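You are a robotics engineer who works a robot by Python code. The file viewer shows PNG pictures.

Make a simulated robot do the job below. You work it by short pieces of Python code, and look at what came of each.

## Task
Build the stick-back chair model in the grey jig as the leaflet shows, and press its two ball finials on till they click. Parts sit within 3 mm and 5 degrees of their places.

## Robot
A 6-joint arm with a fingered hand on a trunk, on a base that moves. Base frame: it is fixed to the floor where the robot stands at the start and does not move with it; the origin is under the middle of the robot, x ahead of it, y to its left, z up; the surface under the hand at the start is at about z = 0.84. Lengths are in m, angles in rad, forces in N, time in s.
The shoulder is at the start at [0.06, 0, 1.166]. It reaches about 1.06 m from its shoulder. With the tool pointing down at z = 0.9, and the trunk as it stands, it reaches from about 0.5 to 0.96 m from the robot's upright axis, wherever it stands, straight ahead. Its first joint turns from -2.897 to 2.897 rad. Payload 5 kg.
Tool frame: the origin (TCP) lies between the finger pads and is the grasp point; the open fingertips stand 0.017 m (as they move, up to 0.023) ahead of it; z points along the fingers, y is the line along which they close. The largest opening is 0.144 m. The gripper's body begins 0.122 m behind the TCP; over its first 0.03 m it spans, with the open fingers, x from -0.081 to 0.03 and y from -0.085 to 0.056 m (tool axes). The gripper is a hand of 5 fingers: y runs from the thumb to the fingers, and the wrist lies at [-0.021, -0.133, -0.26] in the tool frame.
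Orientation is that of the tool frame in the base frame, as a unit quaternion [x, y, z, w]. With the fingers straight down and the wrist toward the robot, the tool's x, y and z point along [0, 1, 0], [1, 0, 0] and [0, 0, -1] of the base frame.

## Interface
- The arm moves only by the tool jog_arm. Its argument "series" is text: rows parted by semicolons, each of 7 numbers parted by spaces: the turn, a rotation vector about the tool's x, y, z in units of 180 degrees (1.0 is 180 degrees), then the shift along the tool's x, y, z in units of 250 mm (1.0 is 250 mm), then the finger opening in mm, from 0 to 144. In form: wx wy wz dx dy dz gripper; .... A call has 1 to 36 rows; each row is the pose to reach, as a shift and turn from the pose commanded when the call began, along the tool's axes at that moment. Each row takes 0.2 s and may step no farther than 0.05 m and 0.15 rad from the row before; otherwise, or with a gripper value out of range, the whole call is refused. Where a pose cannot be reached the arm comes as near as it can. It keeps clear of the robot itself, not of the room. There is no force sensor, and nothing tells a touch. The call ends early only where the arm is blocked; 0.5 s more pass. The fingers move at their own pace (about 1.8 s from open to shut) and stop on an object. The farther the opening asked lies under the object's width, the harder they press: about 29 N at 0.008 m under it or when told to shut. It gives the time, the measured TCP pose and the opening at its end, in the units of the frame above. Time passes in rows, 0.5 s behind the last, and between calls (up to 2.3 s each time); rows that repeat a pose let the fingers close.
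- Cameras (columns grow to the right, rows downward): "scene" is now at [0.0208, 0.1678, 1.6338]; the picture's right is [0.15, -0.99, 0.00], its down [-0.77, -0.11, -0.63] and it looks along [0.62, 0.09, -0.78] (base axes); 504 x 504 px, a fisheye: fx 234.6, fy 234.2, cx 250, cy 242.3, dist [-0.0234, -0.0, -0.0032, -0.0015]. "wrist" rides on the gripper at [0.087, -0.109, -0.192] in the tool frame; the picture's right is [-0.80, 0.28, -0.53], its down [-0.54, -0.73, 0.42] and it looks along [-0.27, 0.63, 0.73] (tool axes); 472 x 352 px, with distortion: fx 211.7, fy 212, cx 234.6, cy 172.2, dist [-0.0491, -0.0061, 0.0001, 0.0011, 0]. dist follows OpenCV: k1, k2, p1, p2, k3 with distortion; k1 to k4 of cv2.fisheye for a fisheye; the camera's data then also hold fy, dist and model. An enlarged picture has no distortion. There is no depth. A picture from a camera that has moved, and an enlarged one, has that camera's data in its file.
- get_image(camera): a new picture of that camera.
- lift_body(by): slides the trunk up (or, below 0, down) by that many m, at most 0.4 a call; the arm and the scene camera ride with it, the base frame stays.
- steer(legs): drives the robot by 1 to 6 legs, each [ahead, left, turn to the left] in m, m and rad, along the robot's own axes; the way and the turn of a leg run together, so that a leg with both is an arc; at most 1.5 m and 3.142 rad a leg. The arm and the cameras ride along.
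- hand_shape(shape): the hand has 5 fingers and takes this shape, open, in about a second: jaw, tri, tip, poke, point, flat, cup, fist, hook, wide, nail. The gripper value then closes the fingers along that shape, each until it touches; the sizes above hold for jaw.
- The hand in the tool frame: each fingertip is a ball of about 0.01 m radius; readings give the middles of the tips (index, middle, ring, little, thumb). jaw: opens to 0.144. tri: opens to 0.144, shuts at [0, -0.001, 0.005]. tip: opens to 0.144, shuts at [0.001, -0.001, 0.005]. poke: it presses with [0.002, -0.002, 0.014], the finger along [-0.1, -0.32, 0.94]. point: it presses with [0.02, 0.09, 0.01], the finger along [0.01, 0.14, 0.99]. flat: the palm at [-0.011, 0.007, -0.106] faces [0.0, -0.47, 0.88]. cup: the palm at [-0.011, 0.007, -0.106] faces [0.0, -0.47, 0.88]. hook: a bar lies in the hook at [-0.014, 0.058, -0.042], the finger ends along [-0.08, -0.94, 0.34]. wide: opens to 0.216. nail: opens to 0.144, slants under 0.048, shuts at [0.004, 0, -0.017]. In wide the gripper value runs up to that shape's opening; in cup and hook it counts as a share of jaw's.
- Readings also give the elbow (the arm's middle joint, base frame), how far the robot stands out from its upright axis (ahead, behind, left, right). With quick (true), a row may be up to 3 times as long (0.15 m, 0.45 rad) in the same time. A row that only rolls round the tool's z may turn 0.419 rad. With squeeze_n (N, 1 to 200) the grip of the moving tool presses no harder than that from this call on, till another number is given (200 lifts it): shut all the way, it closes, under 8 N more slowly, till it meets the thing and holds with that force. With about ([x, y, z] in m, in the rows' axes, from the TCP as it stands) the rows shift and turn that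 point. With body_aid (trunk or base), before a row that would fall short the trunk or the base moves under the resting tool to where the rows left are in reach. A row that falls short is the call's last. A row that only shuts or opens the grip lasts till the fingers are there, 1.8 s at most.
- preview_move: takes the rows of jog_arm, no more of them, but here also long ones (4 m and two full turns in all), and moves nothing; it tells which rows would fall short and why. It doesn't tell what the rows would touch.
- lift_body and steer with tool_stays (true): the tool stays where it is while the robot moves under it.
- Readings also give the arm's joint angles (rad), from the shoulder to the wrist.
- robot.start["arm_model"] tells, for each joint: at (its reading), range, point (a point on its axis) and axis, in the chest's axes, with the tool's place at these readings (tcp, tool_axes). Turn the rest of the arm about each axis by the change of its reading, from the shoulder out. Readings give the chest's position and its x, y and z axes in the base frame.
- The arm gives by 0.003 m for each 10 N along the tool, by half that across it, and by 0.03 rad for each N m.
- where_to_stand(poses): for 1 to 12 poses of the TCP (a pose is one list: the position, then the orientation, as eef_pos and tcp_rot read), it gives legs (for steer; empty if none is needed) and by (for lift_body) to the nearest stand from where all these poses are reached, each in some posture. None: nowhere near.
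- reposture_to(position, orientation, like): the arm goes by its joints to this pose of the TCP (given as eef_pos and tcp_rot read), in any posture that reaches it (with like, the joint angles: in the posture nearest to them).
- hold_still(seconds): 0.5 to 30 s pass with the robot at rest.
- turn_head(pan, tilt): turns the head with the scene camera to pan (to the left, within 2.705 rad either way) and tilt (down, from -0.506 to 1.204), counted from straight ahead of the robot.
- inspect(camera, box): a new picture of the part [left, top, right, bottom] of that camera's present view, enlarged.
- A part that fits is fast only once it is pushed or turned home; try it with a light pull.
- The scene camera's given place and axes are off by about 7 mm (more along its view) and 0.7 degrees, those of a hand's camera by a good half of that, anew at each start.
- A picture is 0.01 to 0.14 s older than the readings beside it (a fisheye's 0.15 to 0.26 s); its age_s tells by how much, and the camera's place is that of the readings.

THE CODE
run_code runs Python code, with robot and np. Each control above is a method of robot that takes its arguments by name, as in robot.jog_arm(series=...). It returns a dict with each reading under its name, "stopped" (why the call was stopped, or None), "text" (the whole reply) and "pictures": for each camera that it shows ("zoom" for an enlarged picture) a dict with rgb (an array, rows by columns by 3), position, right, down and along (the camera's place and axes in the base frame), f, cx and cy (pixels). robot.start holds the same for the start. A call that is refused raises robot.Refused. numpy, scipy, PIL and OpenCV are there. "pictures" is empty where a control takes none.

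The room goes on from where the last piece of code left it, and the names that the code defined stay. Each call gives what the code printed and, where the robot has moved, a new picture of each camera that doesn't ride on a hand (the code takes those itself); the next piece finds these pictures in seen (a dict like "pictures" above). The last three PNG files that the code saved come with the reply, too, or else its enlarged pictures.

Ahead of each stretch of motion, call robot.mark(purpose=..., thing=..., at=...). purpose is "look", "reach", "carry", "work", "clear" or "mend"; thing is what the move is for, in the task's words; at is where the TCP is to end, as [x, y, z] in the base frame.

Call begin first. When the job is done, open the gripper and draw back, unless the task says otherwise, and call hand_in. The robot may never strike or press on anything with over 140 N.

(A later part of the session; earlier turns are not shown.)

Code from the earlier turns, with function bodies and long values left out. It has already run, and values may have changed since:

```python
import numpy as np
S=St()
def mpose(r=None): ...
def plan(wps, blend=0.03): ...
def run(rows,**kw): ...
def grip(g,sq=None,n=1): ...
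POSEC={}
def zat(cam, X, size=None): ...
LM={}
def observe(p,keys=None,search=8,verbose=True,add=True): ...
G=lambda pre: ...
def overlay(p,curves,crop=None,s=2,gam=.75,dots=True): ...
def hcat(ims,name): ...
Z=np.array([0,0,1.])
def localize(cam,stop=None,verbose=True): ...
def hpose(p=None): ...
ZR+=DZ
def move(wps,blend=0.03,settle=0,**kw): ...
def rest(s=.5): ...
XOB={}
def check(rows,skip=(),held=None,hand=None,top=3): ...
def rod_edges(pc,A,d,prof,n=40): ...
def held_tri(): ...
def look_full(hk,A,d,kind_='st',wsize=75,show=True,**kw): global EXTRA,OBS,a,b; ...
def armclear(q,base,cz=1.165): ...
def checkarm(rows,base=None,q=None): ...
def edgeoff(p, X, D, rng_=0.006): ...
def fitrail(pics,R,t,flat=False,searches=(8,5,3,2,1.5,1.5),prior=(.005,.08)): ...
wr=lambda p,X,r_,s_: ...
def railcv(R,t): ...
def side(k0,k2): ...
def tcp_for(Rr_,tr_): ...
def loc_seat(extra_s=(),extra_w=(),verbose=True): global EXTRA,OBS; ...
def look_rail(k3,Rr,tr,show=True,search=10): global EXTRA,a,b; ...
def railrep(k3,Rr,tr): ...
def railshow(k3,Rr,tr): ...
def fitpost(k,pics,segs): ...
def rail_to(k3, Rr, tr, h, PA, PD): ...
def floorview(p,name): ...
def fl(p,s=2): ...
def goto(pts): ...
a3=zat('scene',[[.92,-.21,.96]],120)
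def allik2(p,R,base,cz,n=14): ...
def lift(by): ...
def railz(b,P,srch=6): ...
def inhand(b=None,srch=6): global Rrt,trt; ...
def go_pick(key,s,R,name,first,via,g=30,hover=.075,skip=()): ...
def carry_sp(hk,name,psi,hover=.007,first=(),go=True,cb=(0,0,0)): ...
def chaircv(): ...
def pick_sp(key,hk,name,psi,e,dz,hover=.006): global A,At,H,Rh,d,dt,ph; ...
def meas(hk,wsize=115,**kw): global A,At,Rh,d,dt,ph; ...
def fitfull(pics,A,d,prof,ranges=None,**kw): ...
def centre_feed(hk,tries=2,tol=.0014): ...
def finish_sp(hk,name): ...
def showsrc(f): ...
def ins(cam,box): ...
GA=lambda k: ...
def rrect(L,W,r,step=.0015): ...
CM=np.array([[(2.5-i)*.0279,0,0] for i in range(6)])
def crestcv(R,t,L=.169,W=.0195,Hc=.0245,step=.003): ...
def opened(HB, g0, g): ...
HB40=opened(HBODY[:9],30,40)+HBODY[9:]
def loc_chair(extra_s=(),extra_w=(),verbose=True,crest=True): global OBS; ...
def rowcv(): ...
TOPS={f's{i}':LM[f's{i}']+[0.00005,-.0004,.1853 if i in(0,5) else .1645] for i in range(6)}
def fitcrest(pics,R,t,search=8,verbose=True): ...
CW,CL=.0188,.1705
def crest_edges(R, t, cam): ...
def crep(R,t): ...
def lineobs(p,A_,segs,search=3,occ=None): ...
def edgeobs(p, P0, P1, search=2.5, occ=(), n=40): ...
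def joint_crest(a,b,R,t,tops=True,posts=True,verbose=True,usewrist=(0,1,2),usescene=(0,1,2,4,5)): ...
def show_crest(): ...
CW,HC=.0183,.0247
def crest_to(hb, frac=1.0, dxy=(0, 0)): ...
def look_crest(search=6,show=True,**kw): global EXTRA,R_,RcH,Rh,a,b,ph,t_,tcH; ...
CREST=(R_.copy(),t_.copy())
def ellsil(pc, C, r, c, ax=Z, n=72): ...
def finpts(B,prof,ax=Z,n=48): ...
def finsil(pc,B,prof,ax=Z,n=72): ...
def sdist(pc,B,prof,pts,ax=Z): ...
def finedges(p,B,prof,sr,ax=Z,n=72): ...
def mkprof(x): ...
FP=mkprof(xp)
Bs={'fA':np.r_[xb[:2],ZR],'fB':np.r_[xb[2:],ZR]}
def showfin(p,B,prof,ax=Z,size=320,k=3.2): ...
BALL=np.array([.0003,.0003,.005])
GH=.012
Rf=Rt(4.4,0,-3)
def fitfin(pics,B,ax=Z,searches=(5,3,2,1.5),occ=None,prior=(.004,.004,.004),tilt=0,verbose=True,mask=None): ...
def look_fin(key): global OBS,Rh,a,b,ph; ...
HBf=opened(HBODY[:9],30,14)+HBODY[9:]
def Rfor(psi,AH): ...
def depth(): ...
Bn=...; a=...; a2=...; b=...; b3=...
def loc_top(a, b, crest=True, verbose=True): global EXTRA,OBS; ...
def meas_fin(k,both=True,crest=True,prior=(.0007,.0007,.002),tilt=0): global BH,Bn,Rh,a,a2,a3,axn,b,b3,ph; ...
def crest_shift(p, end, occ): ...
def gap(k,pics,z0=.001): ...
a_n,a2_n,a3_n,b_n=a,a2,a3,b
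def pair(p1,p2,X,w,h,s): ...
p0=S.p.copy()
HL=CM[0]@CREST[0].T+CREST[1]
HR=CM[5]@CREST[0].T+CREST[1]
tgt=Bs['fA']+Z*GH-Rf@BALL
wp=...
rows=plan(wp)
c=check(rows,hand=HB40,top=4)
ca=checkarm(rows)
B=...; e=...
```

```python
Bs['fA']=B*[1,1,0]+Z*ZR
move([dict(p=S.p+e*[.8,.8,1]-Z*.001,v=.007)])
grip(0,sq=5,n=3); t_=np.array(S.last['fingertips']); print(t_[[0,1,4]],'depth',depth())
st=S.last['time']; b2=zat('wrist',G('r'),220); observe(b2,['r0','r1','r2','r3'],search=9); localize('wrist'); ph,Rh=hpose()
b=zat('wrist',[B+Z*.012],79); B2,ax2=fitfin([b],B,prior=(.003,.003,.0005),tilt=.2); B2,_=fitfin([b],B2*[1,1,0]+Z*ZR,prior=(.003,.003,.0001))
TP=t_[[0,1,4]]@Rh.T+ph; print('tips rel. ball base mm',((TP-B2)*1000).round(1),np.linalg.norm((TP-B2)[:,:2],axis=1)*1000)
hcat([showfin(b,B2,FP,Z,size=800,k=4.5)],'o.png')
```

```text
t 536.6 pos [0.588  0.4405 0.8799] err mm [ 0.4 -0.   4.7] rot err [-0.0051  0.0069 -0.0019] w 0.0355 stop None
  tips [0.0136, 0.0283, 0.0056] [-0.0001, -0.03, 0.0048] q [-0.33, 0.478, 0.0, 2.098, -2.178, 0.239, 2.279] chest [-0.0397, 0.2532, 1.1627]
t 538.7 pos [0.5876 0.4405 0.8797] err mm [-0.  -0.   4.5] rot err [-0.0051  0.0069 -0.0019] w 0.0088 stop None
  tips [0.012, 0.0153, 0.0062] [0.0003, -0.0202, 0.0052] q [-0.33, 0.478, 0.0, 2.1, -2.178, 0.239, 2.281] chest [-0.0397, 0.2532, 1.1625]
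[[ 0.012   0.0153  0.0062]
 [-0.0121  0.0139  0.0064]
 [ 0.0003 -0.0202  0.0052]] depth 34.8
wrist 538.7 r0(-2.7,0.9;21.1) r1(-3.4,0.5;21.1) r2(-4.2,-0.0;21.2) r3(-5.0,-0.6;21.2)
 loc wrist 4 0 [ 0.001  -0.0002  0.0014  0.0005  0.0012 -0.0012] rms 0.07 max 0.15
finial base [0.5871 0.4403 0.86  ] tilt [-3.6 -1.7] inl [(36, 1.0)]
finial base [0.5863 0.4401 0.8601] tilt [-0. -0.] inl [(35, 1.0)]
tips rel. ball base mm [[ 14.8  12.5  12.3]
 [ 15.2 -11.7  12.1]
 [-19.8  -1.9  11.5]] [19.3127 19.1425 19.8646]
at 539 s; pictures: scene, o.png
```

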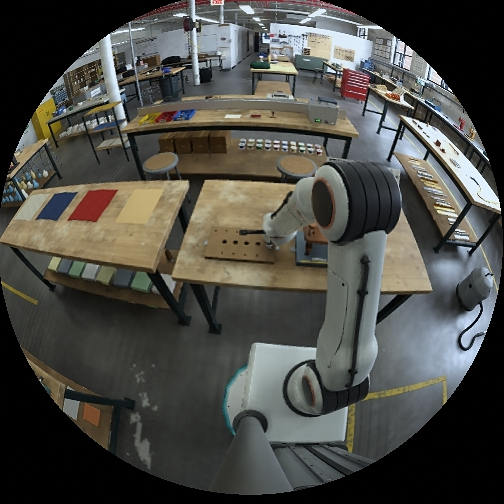

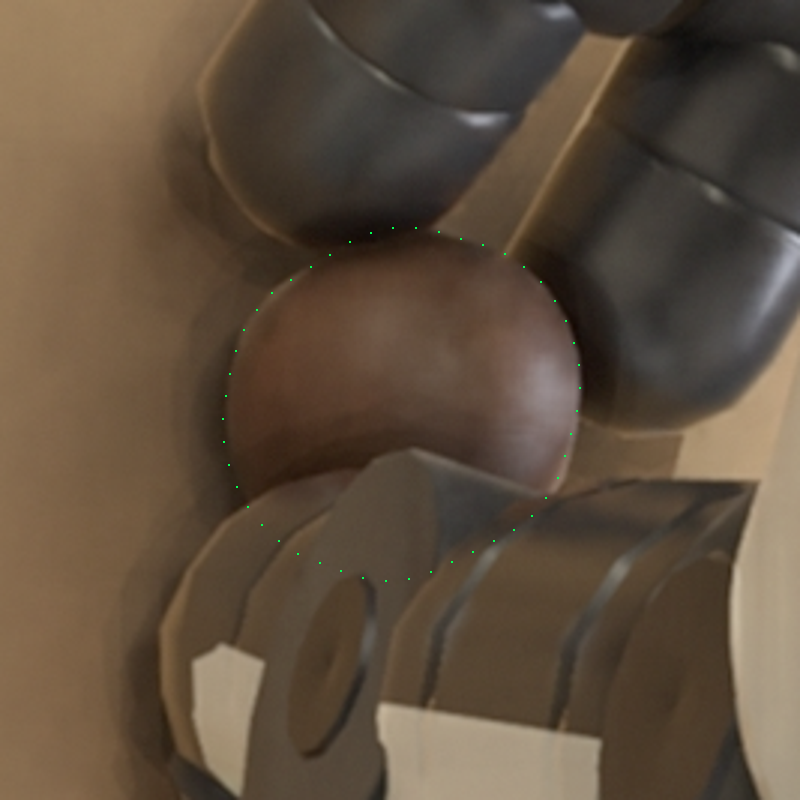

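```python
BH=Rh.T@(B2-ph); AH=Rh.T@Z; print('in hand',BH,AH); BH0=BH.copy(); S.p=mpose()[0]+np.array([.0009,-.0012,-.0030])
Rq=Rfor(15,AH); pq=TOPS['s5']+Z*.0055-Rq@BH
wp=[dict(p=S.p+Z*.025,v=.012,b=.008),dict(p=[.595,.425,1.20],v=.04,b=.08),dict(p=[.612,.27,1.235],R=Rq,v=.042,b=.04),dict(p=pq+[-.012,.012,.015],v=.035,b=.012),dict(p=pq,v=.012)]
rows=plan(wp); heldf=(BH+AH*.0107,BH+AH*.012,.0107); c=check(rows,hand=HBf,held=heldf,top=4); ca=checkarm(rows)
if c>.001 and ca>.01:
    robot.mark(purpose='carry',thing='second ball finial',at=list(pq-Z*.0155)); run(rows); rest(); print('depth',depth())
    meas_fin('s5')
    hcat([overlay(a2,chaircv(),None,2),overlay(b3,chaircv()+crestcv(*CREST,CL,CW,HC),None,2)],'q.png')
```

```text
in hand [ 0.0007 -0.001   0.0177] [-0.0036  0.0514 -0.9987]
clearance mm (row,part): [('postRt', 7, 19, 20), ('crest', 15, 19, 20), ('finL', 23, 12, 6), ('spDt', 31, 19, 3)] rows 20
arm clearance (0.054, 'railL', 3, 1) ik err 0.0 max step 0.47 j4 1.51 2.1 min|j6| 0.2 end [ 0.3   0.24  0.    1.51  0.21  0.97 -1.02]
t 543.8 pos [0.6657 0.1649 1.213 ] err mm [-2.3  0.2  2.1] rot err [-0.0033  0.0001  0.0018] w 0.0089 stop None
  tips [0.012, 0.0153, 0.0062] [-0.0003, -0.0187, 0.005] q [0.297, 0.229, 0.0, 1.517, 0.202, 0.965, -1.014] chest [-0.0408, 0.252, 1.1623]
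t 544.3 pos [0.6657 0.165  1.2131] err mm [-2.3  0.3  2.2] rot err [-0.0033  0.0001  0.0018] w 0.0089 stop None
  tips [0.012, 0.0153, 0.0062] [-0.0003, -0.0187, 0.005] q [0.297, 0.229, 0.0, 1.517, 0.202, 0.965, -1.014] chest [-0.0408, 0.252, 1.1623]
depth 33.85000000000001
 loc scene 8 6 [ 0.0018  0.0004 -0.0004  0.0015 -0.0011  0.0035] chi 0.74
 loc wrist 6 7 [ 0.0002  0.0011 -0.0003  0.0005 -0.0043  0.0011] chi 1.14
finial base [0.6663 0.1658 1.1922] tilt [-0.1 -0.1] inl [(43, 0.91), (40, 1.0)]
base - top [-1.46  0.45  4.49] above crest 14.66 in hand shift [-0.34  0.51  0.29] depth 33.9 err [-2.3  0.3  2.2]
at 544 s; pictures: scene, o.png, p.png, q.png
```

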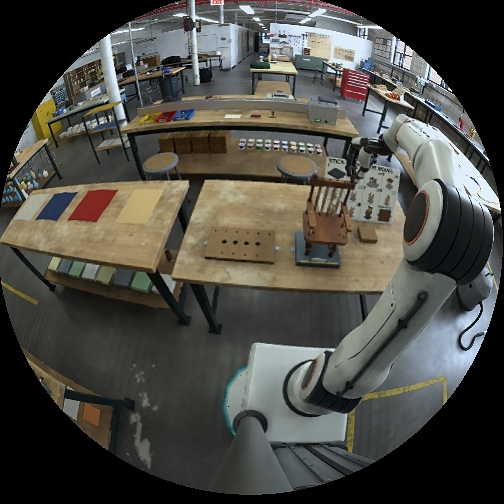

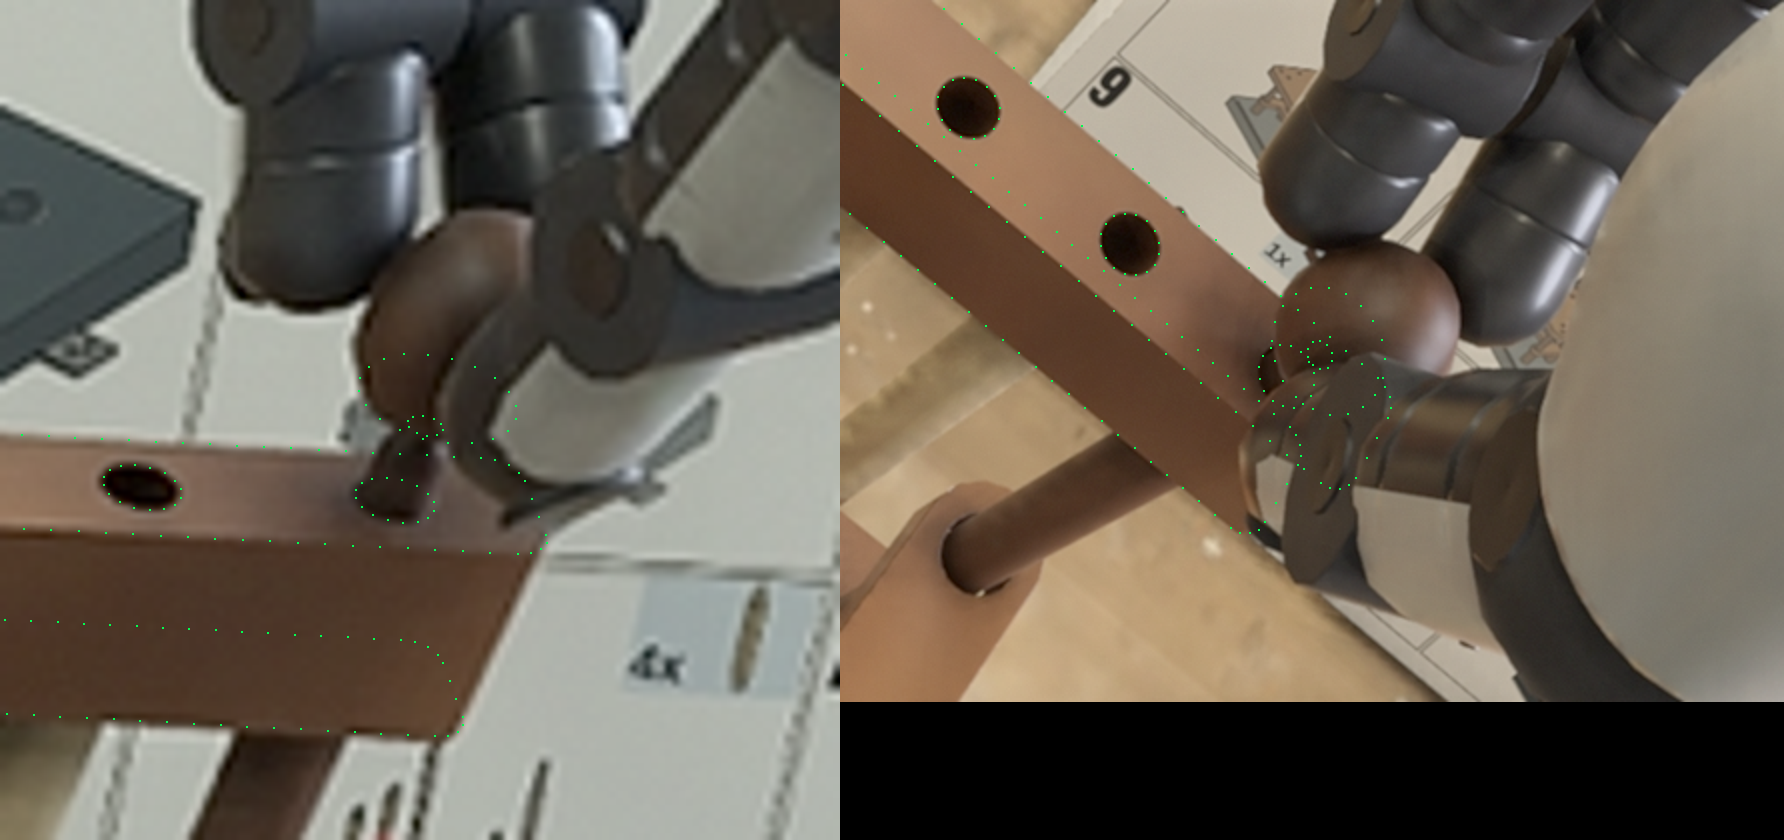

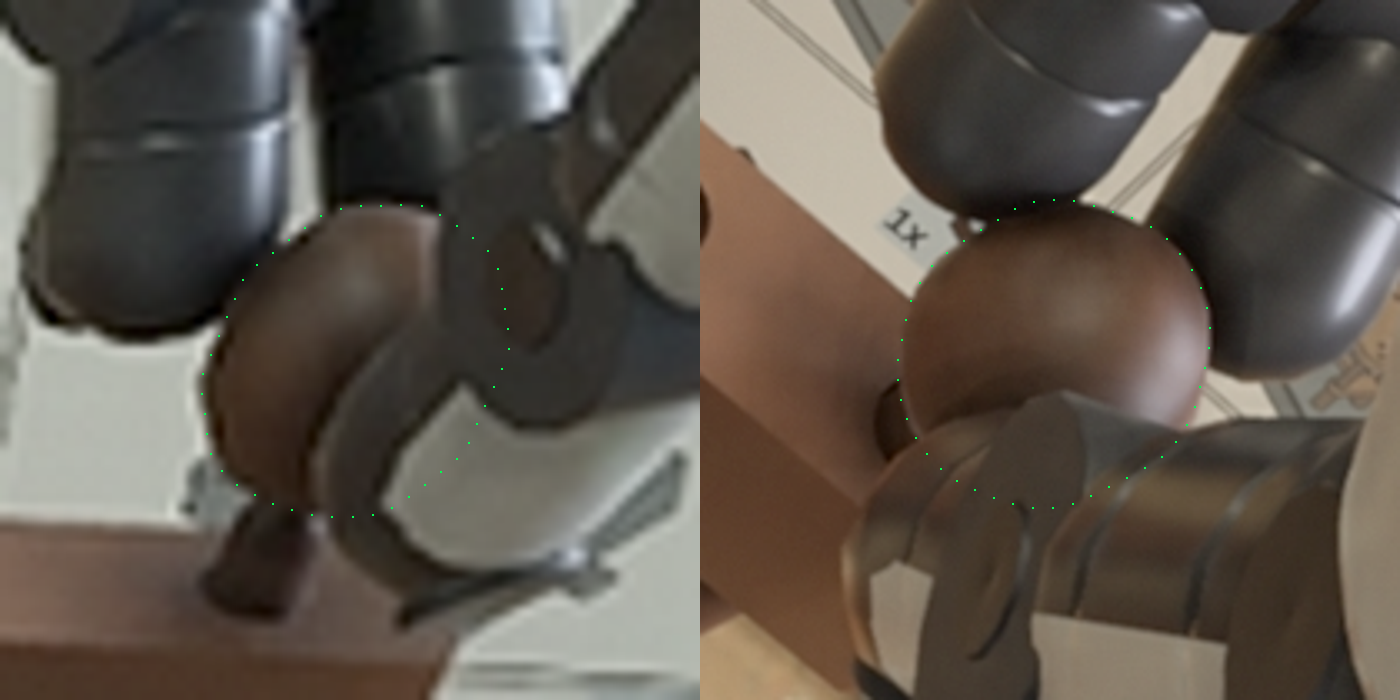

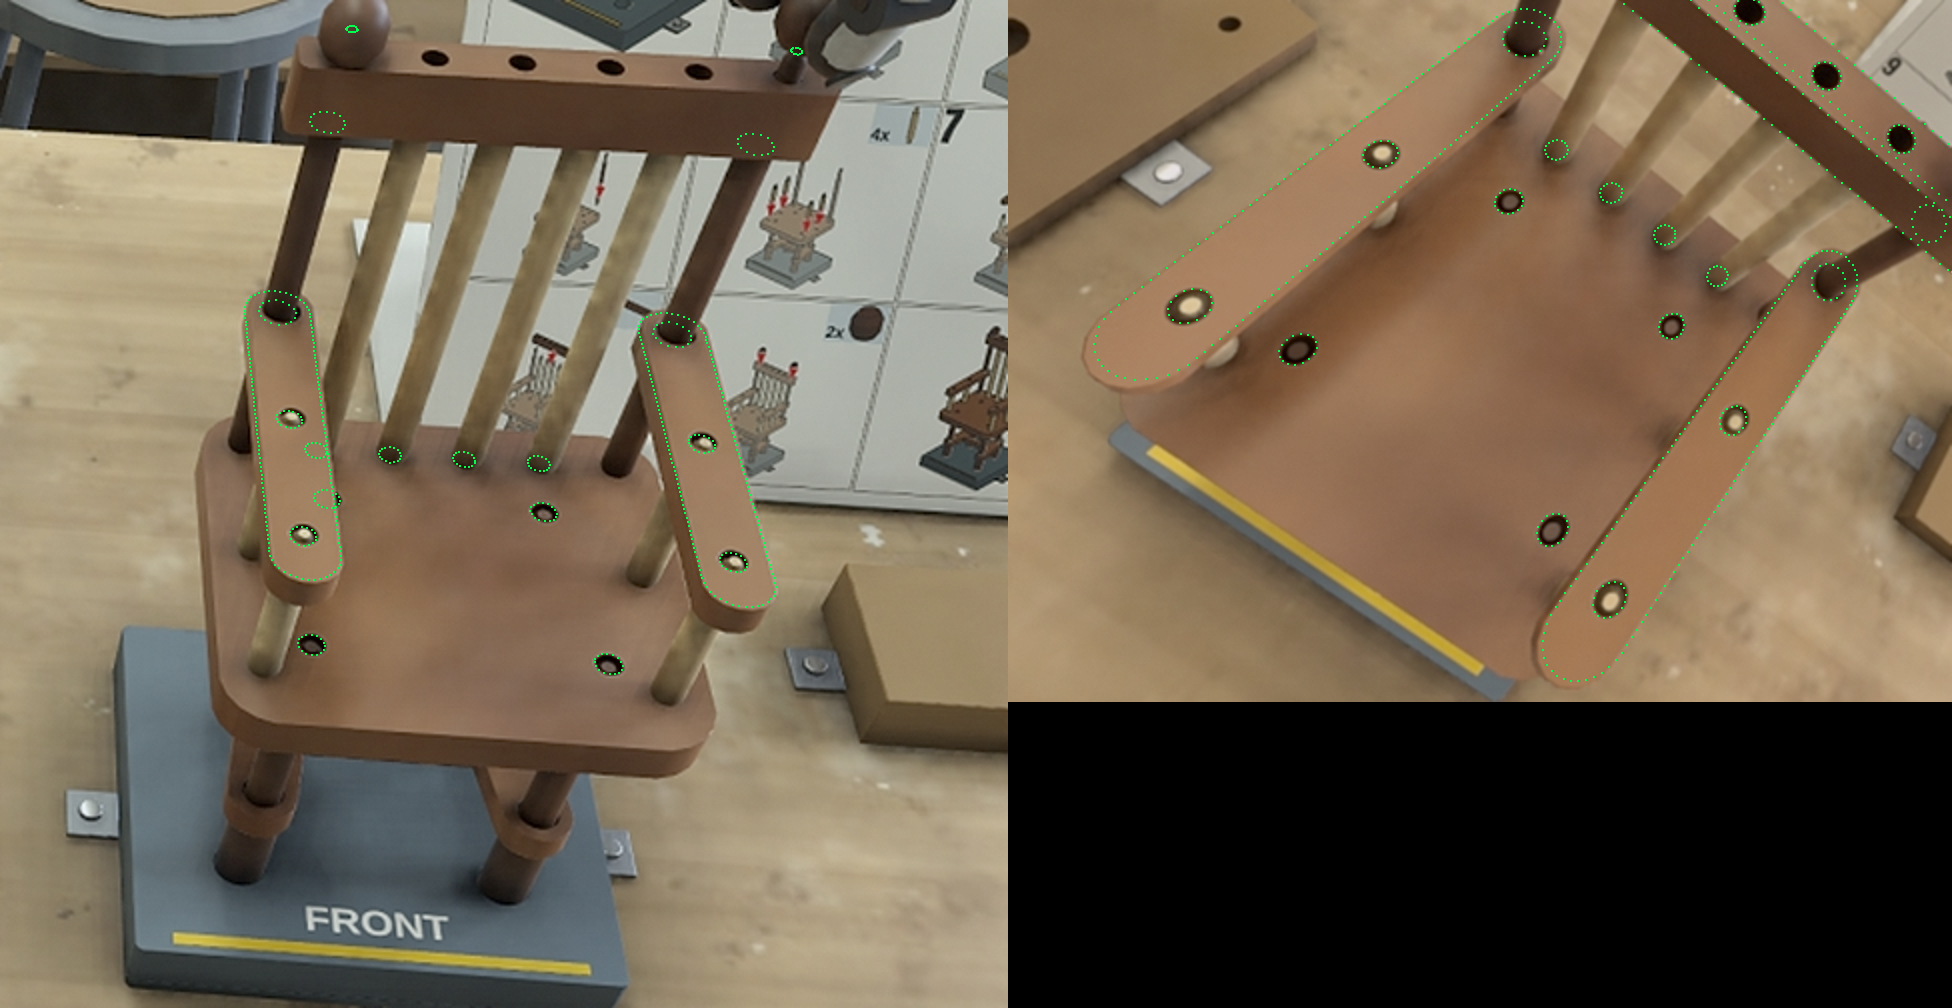

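```python
TOPS['s5']=np.r_[(TOPS['s5'][:2]+HR[:2])/2,TOPS['s5'][2]]
dd=TOPS['s5']+Z*.0012-Bn; dd[:2]*=.75; print(dd*1000)
move([dict(p=S.p+dd,v=.003)]); rest(); meas_fin('s5')
```

```text
[ 1.3602 -0.5309 -3.2908]
t 545.1 pos [0.6674 0.1657 1.2084] err mm [-2.   1.5  0.8] rot err [-0.0036  0.0029  0.0018] w 0.009 stop None
  tips [0.012, 0.0153, 0.0062] [-0.0003, -0.0187, 0.005] q [0.297, 0.234, 0.0, 1.515, 0.206, 0.958, -1.014] chest [-0.0406, 0.2519, 1.1623]
t 545.6 pos [0.6673 0.1657 1.2085] err mm [-2.1  1.5  0.9] rot err [-0.0032  0.0001  0.0006] w 0.009 stop None
  tips [0.012, 0.0153, 0.0062] [-0.0003, -0.0187, 0.005] q [0.297, 0.234, 0.0, 1.517, 0.206, 0.958, -1.014] chest [-0.0408, 0.252, 1.1623]
 loc scene 8 6 [ 0.0019  0.0004 -0.0005  0.0016 -0.0012  0.0035] chi 0.73
 loc wrist 6 7 [ 0.0001  0.0014  0.0002  0.0017 -0.0033  0.0028] chi 1.17
finial base [0.668  0.1659 1.1892] tilt [-0.1 -0.1] inl [(40, 0.88), (37, 1.0)]
base - top [-0.14  0.79  1.54] above crest 11.71 in hand shift [-0.29  0.51  0.25] depth 33.3 err [-2.1  1.5  0.9]
at 546 s; pictures: scene, o.png, p.png
```

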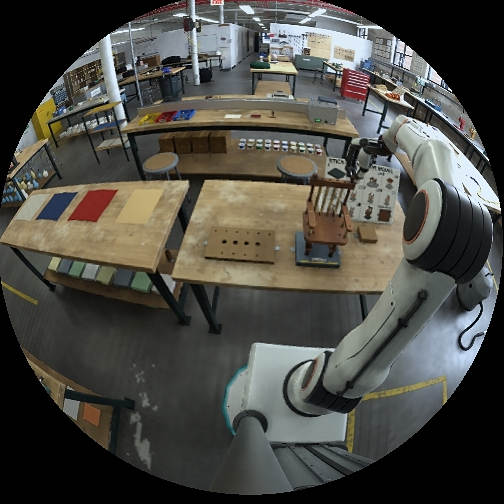

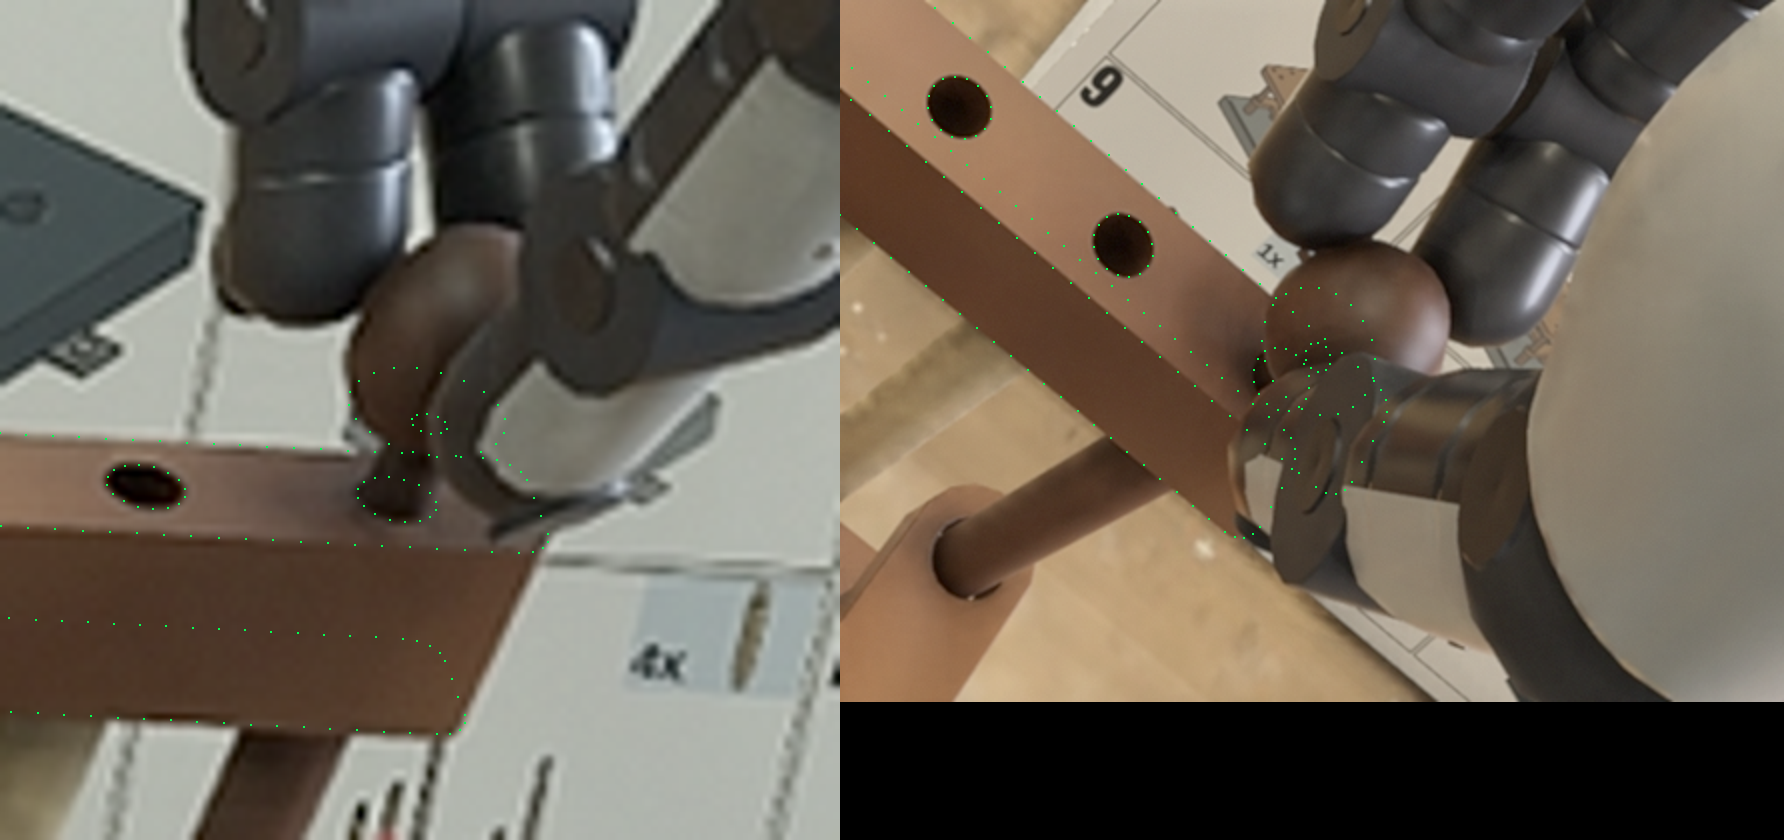

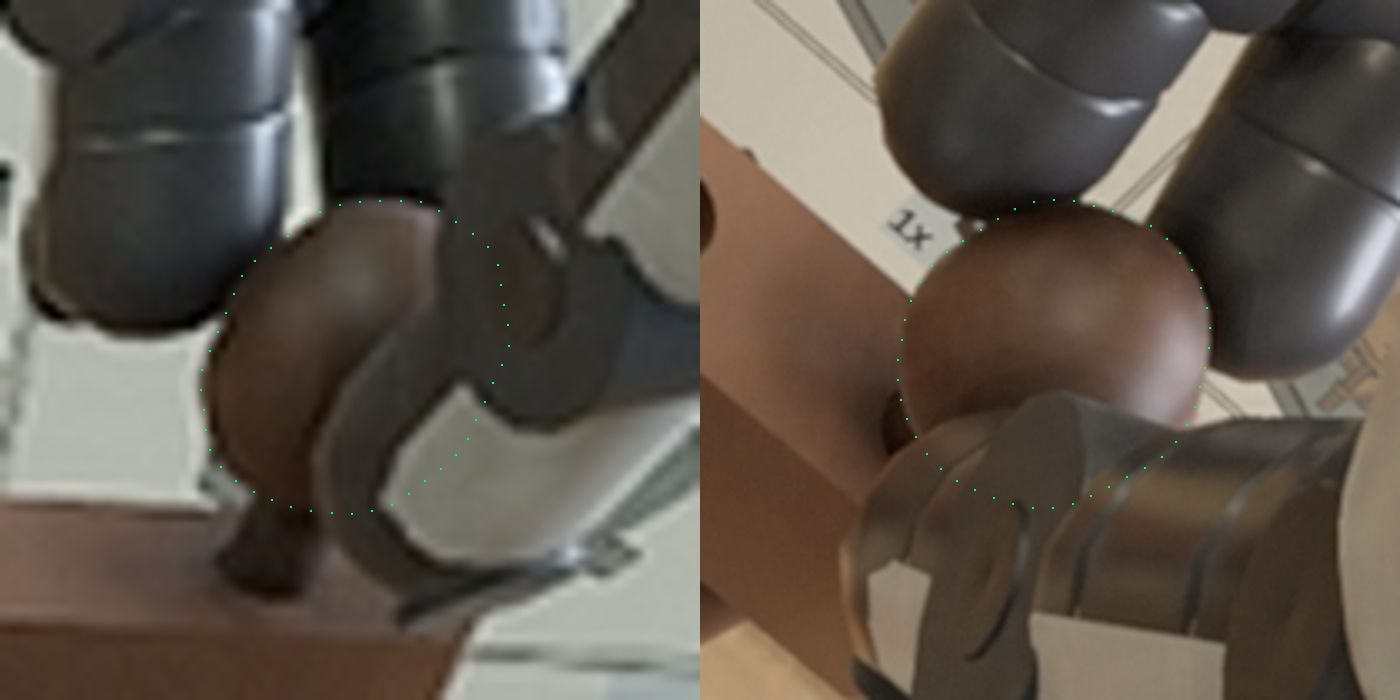

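```python
off=(TOPS['s5']-Bn)*[1,1,0]; p0=S.p.copy()
run([(p0+off*.7-Z*.0018,S.R,0),(p0+off*.7-Z*.0047,S.R,0),(p0+off*.7-Z*.0075,S.R,0)]); rest(); meas_fin('s5')
```

```text
t 546.4 pos [0.6677 0.1655 1.1998] err mm [-1.8  1.8 -0.3] rot err [-0.0048  0.0013  0.0018] w 0.009 stop None
  tips [0.012, 0.0153, 0.0062] [-0.0003, -0.0187, 0.005] q [0.297, 0.237, 0.0, 1.531, 0.22, 0.939, -1.019] chest [-0.0407, 0.252, 1.1623]
t 546.9 pos [0.6676 0.1656 1.2001] err mm [-1.9  1.9 -0. ] rot err [-0.0048  0.0013  0.0018] w 0.009 stop None
  tips [0.012, 0.0153, 0.0062] [-0.0003, -0.0187, 0.005] q [0.297, 0.237, 0.0, 1.531, 0.22, 0.939, -1.019] chest [-0.0408, 0.252, 1.1623]
 loc scene 8 6 [ 0.0019  0.0004 -0.0005  0.0017 -0.0013  0.0039] chi 0.72
 loc wrist 6 7 [ 0.0014  0.0009 -0.0003  0.0013 -0.0028  0.0017] chi 1.24
finial base [0.6682 0.1654 1.1814] tilt [-0.1 -0.1] inl [(38, 0.92), (33, 1.0)]
base - top [ 0.06  0.31 -6.34] above crest 3.83 in hand shift [-0.27  0.5   0.2 ] depth 33.3 err [-1.9  1.9 -0. ]
at 547 s; pictures: scene, o.png, p.png
```

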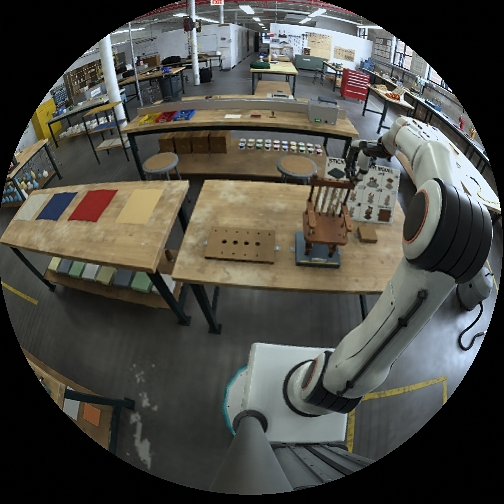

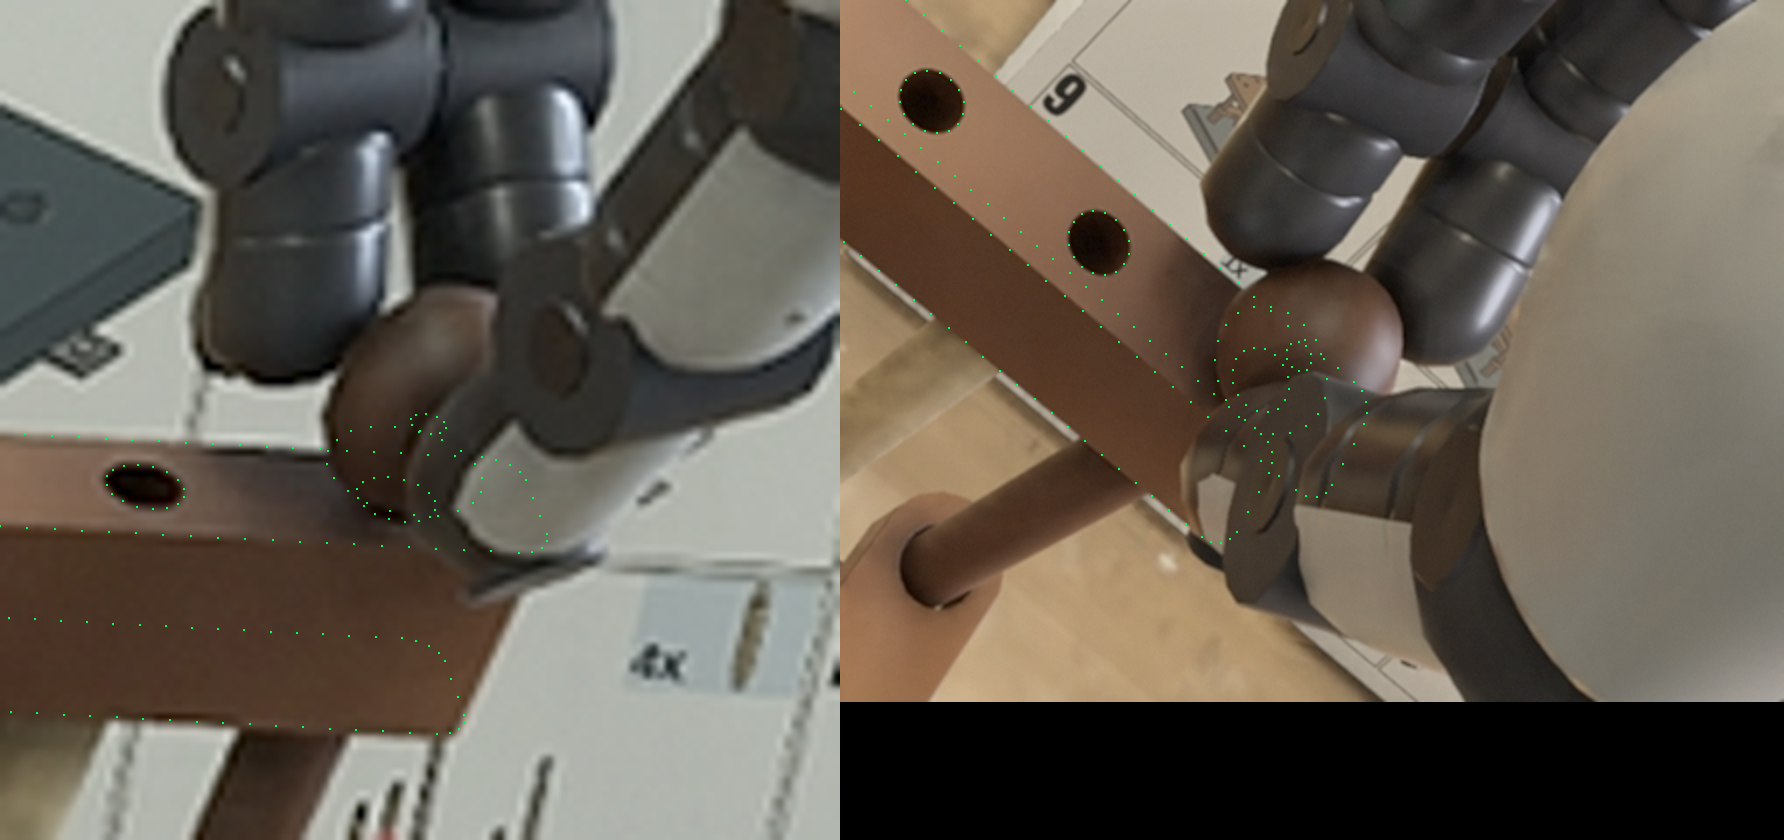

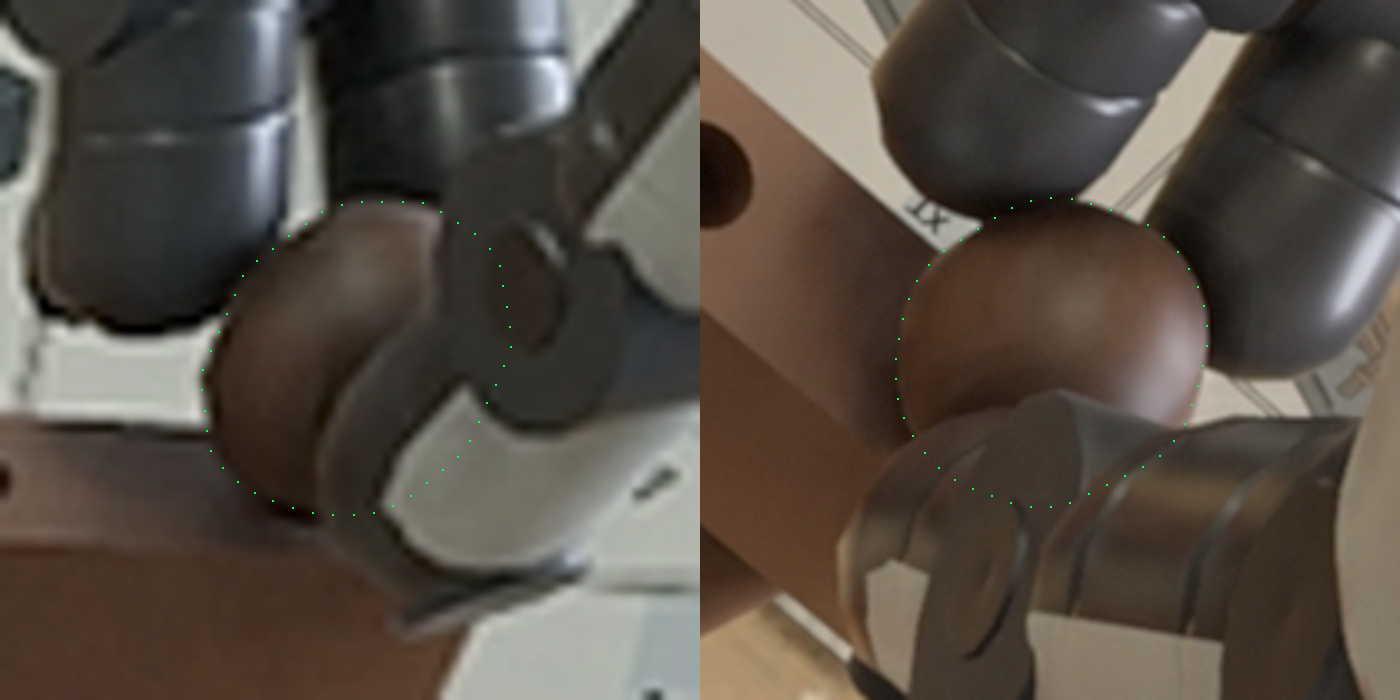

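```python
robot.mark(purpose='work',thing='second ball finial',at=list(S.p-Z*.0068))
p0=S.p.copy(); lat=np.array([-.0009,.0004,0])
run([(p0,S.R,0),(p0+lat*.4-Z*.0023,S.R,0),(p0+lat*.8-Z*.0046,S.R,0),(p0+lat-Z*.0068,S.R,0)],squeeze_n=14); rest(); meas_fin('s5',crest=False); g_=gap('s5',[a,b])
hcat([overlay(a2,chaircv(),None,2),overlay(a3,crestcv(*CREST,CL,CW,HC),([CREST[1]],300,200),3)],'q.png')
```

```text
t 548.0 pos [0.6663 0.1666 1.2003] err mm [-2.3  2.5  7. ] rot err [-0.0025 -0.0055  0.0018] w 0.0089 stop None
  tips [0.0124, 0.0126, 0.0057] [0.0007, -0.017, 0.0039] q [0.297, 0.23, 0.0, 1.546, 0.234, 0.923, -1.025] chest [-0.0412, 0.252, 1.1625]
t 548.5 pos [0.6662 0.1666 1.2003] err mm [-2.4  2.5  7. ] rot err [-0.0025 -0.0055  0.0018] w 0.0089 stop None
  tips [0.0124, 0.0126, 0.0057] [0.0007, -0.017, 0.0039] q [0.297, 0.23, 0.0, 1.546, 0.234, 0.923, -1.025] chest [-0.0412, 0.252, 1.1623]
 loc scene 4 0 [ 0.0006  0.0015 -0.0005 -0.0006  0.0002 -0.0036] chi 4.3
 loc wrist 4 0 [-0.0004 -0.0002 -0.0005  0.0044 -0.0038 -0.0069] chi 3.02
finial base [0.6676 0.1674 1.1789] tilt [-0.6 -0. ] inl [(37, 0.51), (22, 1.0)]
base - top [-0.56  2.28 -8.82] above crest 1.34 in hand shift [-0.68  1.33  1.39] depth 30.0 err [-2.4  2.5  7. ]
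scene crest shift [-1.58  1.  ] 306 0.58 gap mm 1.05 side mm 1.72
code237:13: RuntimeWarning: Mean of empty slice.
  return sh,int(ok.sum()),round(float((np.abs(res)<.7).mean()),2)
numpy/_core/_methods.py:144: RuntimeWarning: invalid value encountered in scalar divide
  ret = ret.dtype.type(ret / rcount)
code228:17: RuntimeWarning: invalid value encountered in divide
  return E+off[:,None]*N,np.clip(mx/np.median(mx),0,1)*(k>0)*(k<len(o)-1)
Traceback (most recent call last):
  File "code246", line 3, in <module>
    run([(p0,S.R,0),(p0+lat*.4-Z*.0023,S.R,0),(p0+lat*.8-Z*.0046,S.R,0),(p0+lat-Z*.0068,S.R,0)],squeeze_n=14); rest(); meas_fin('s5',crest=False); g_=gap('s5',[a,b])
                                                                                                                                                      ~~~^^^^^^^^^^^^
  File "code237", line 19, in gap
    Bq,_=fitfin([p],H0+Z*z0,Z,prior=(.002,.002,.004),searches=(4,2,1.5),verbose=False)
         ~~~~~~^^^^^^^^^^^^^^^^^^^^^^^^^^^^^^^^^^^^^^^^^^^^^^^^^^^^^^^^^^^^^^^^^^^^^^^
  File "code229", line 23, in fitfin
    x=least_squares(f,np.r_[B-B0,(ax-ax0)[:2]],x_scale=[.001]*3+[.03]*2,max_nfev=30).x; B=B0+x[:3]; ax=ax0+np.r_[x[3:],0]; ax/=np.linalg.norm(ax)
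      ~~~~~~~~~~~~~^^^^^^^^^^^^^^^^^^^^^^^^^^^^^^^^^^^^^^^^^^^^^^^^^^^^^^^^^^^^^^^^^
ValueError: Residuals are not finite in the initial point.
at 549 s; pictures: scene, o.png, p.png
```

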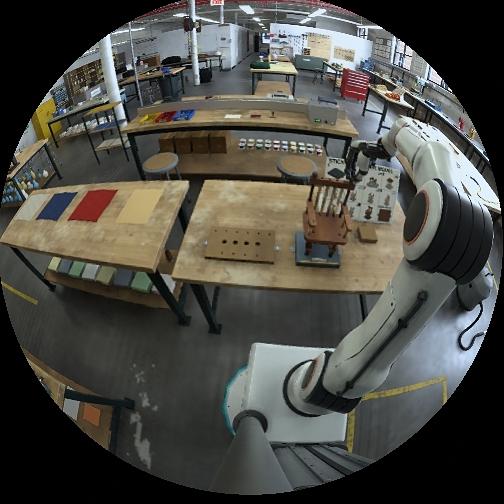

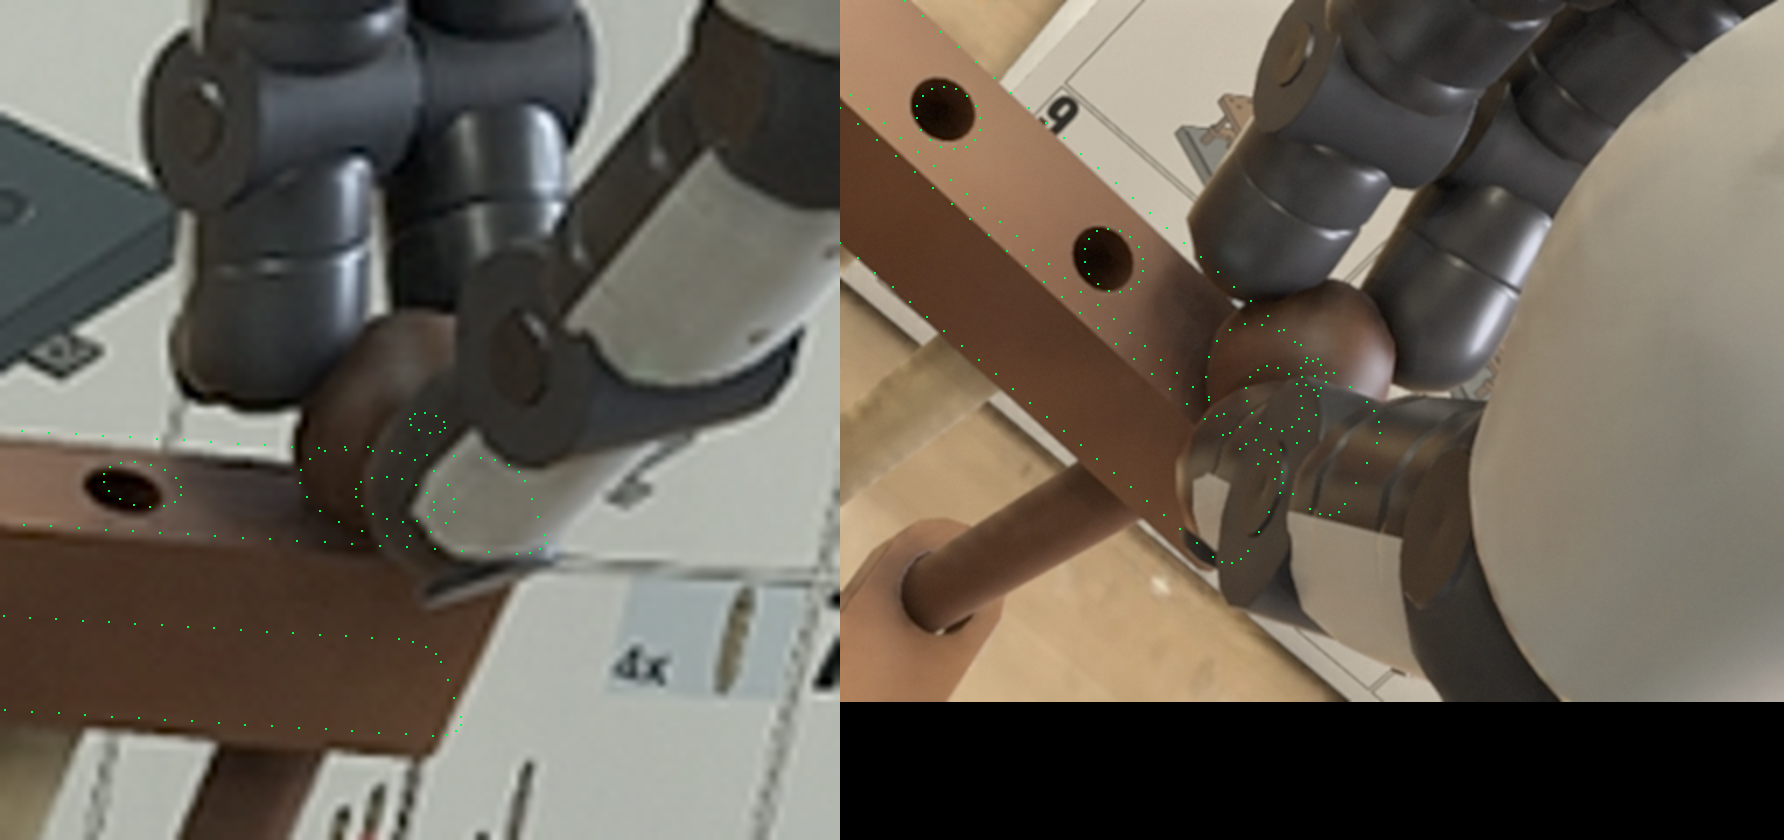

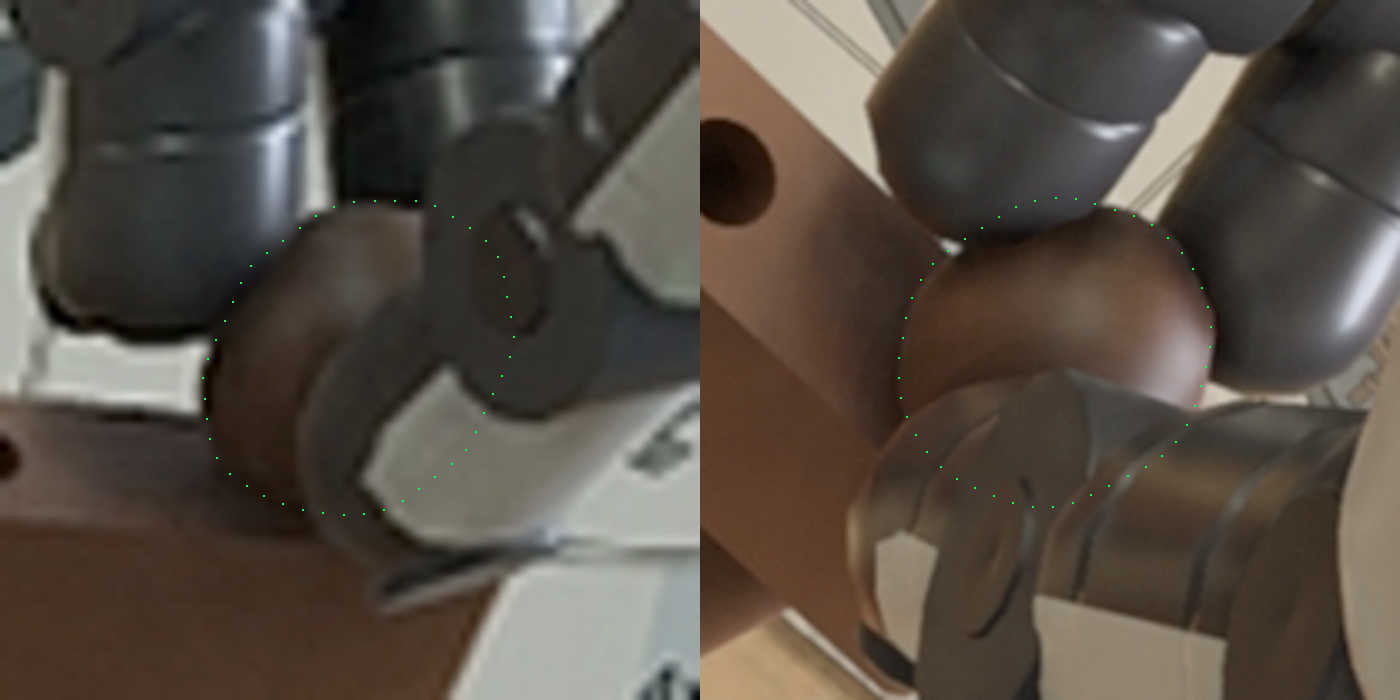

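```python
POSEC[('scene',S.last['time'])]=np.array([0.0006,0.0001,0.0002,0.,0.0005,0.0005])
hcat([overlay(a2,chaircv(),None,2),overlay(a3,crestcv(*CREST,CL,CW,HC),([CREST[1]],300,200),3)],'q.png')
```

```text
at 549 s; pictures: q.png
```

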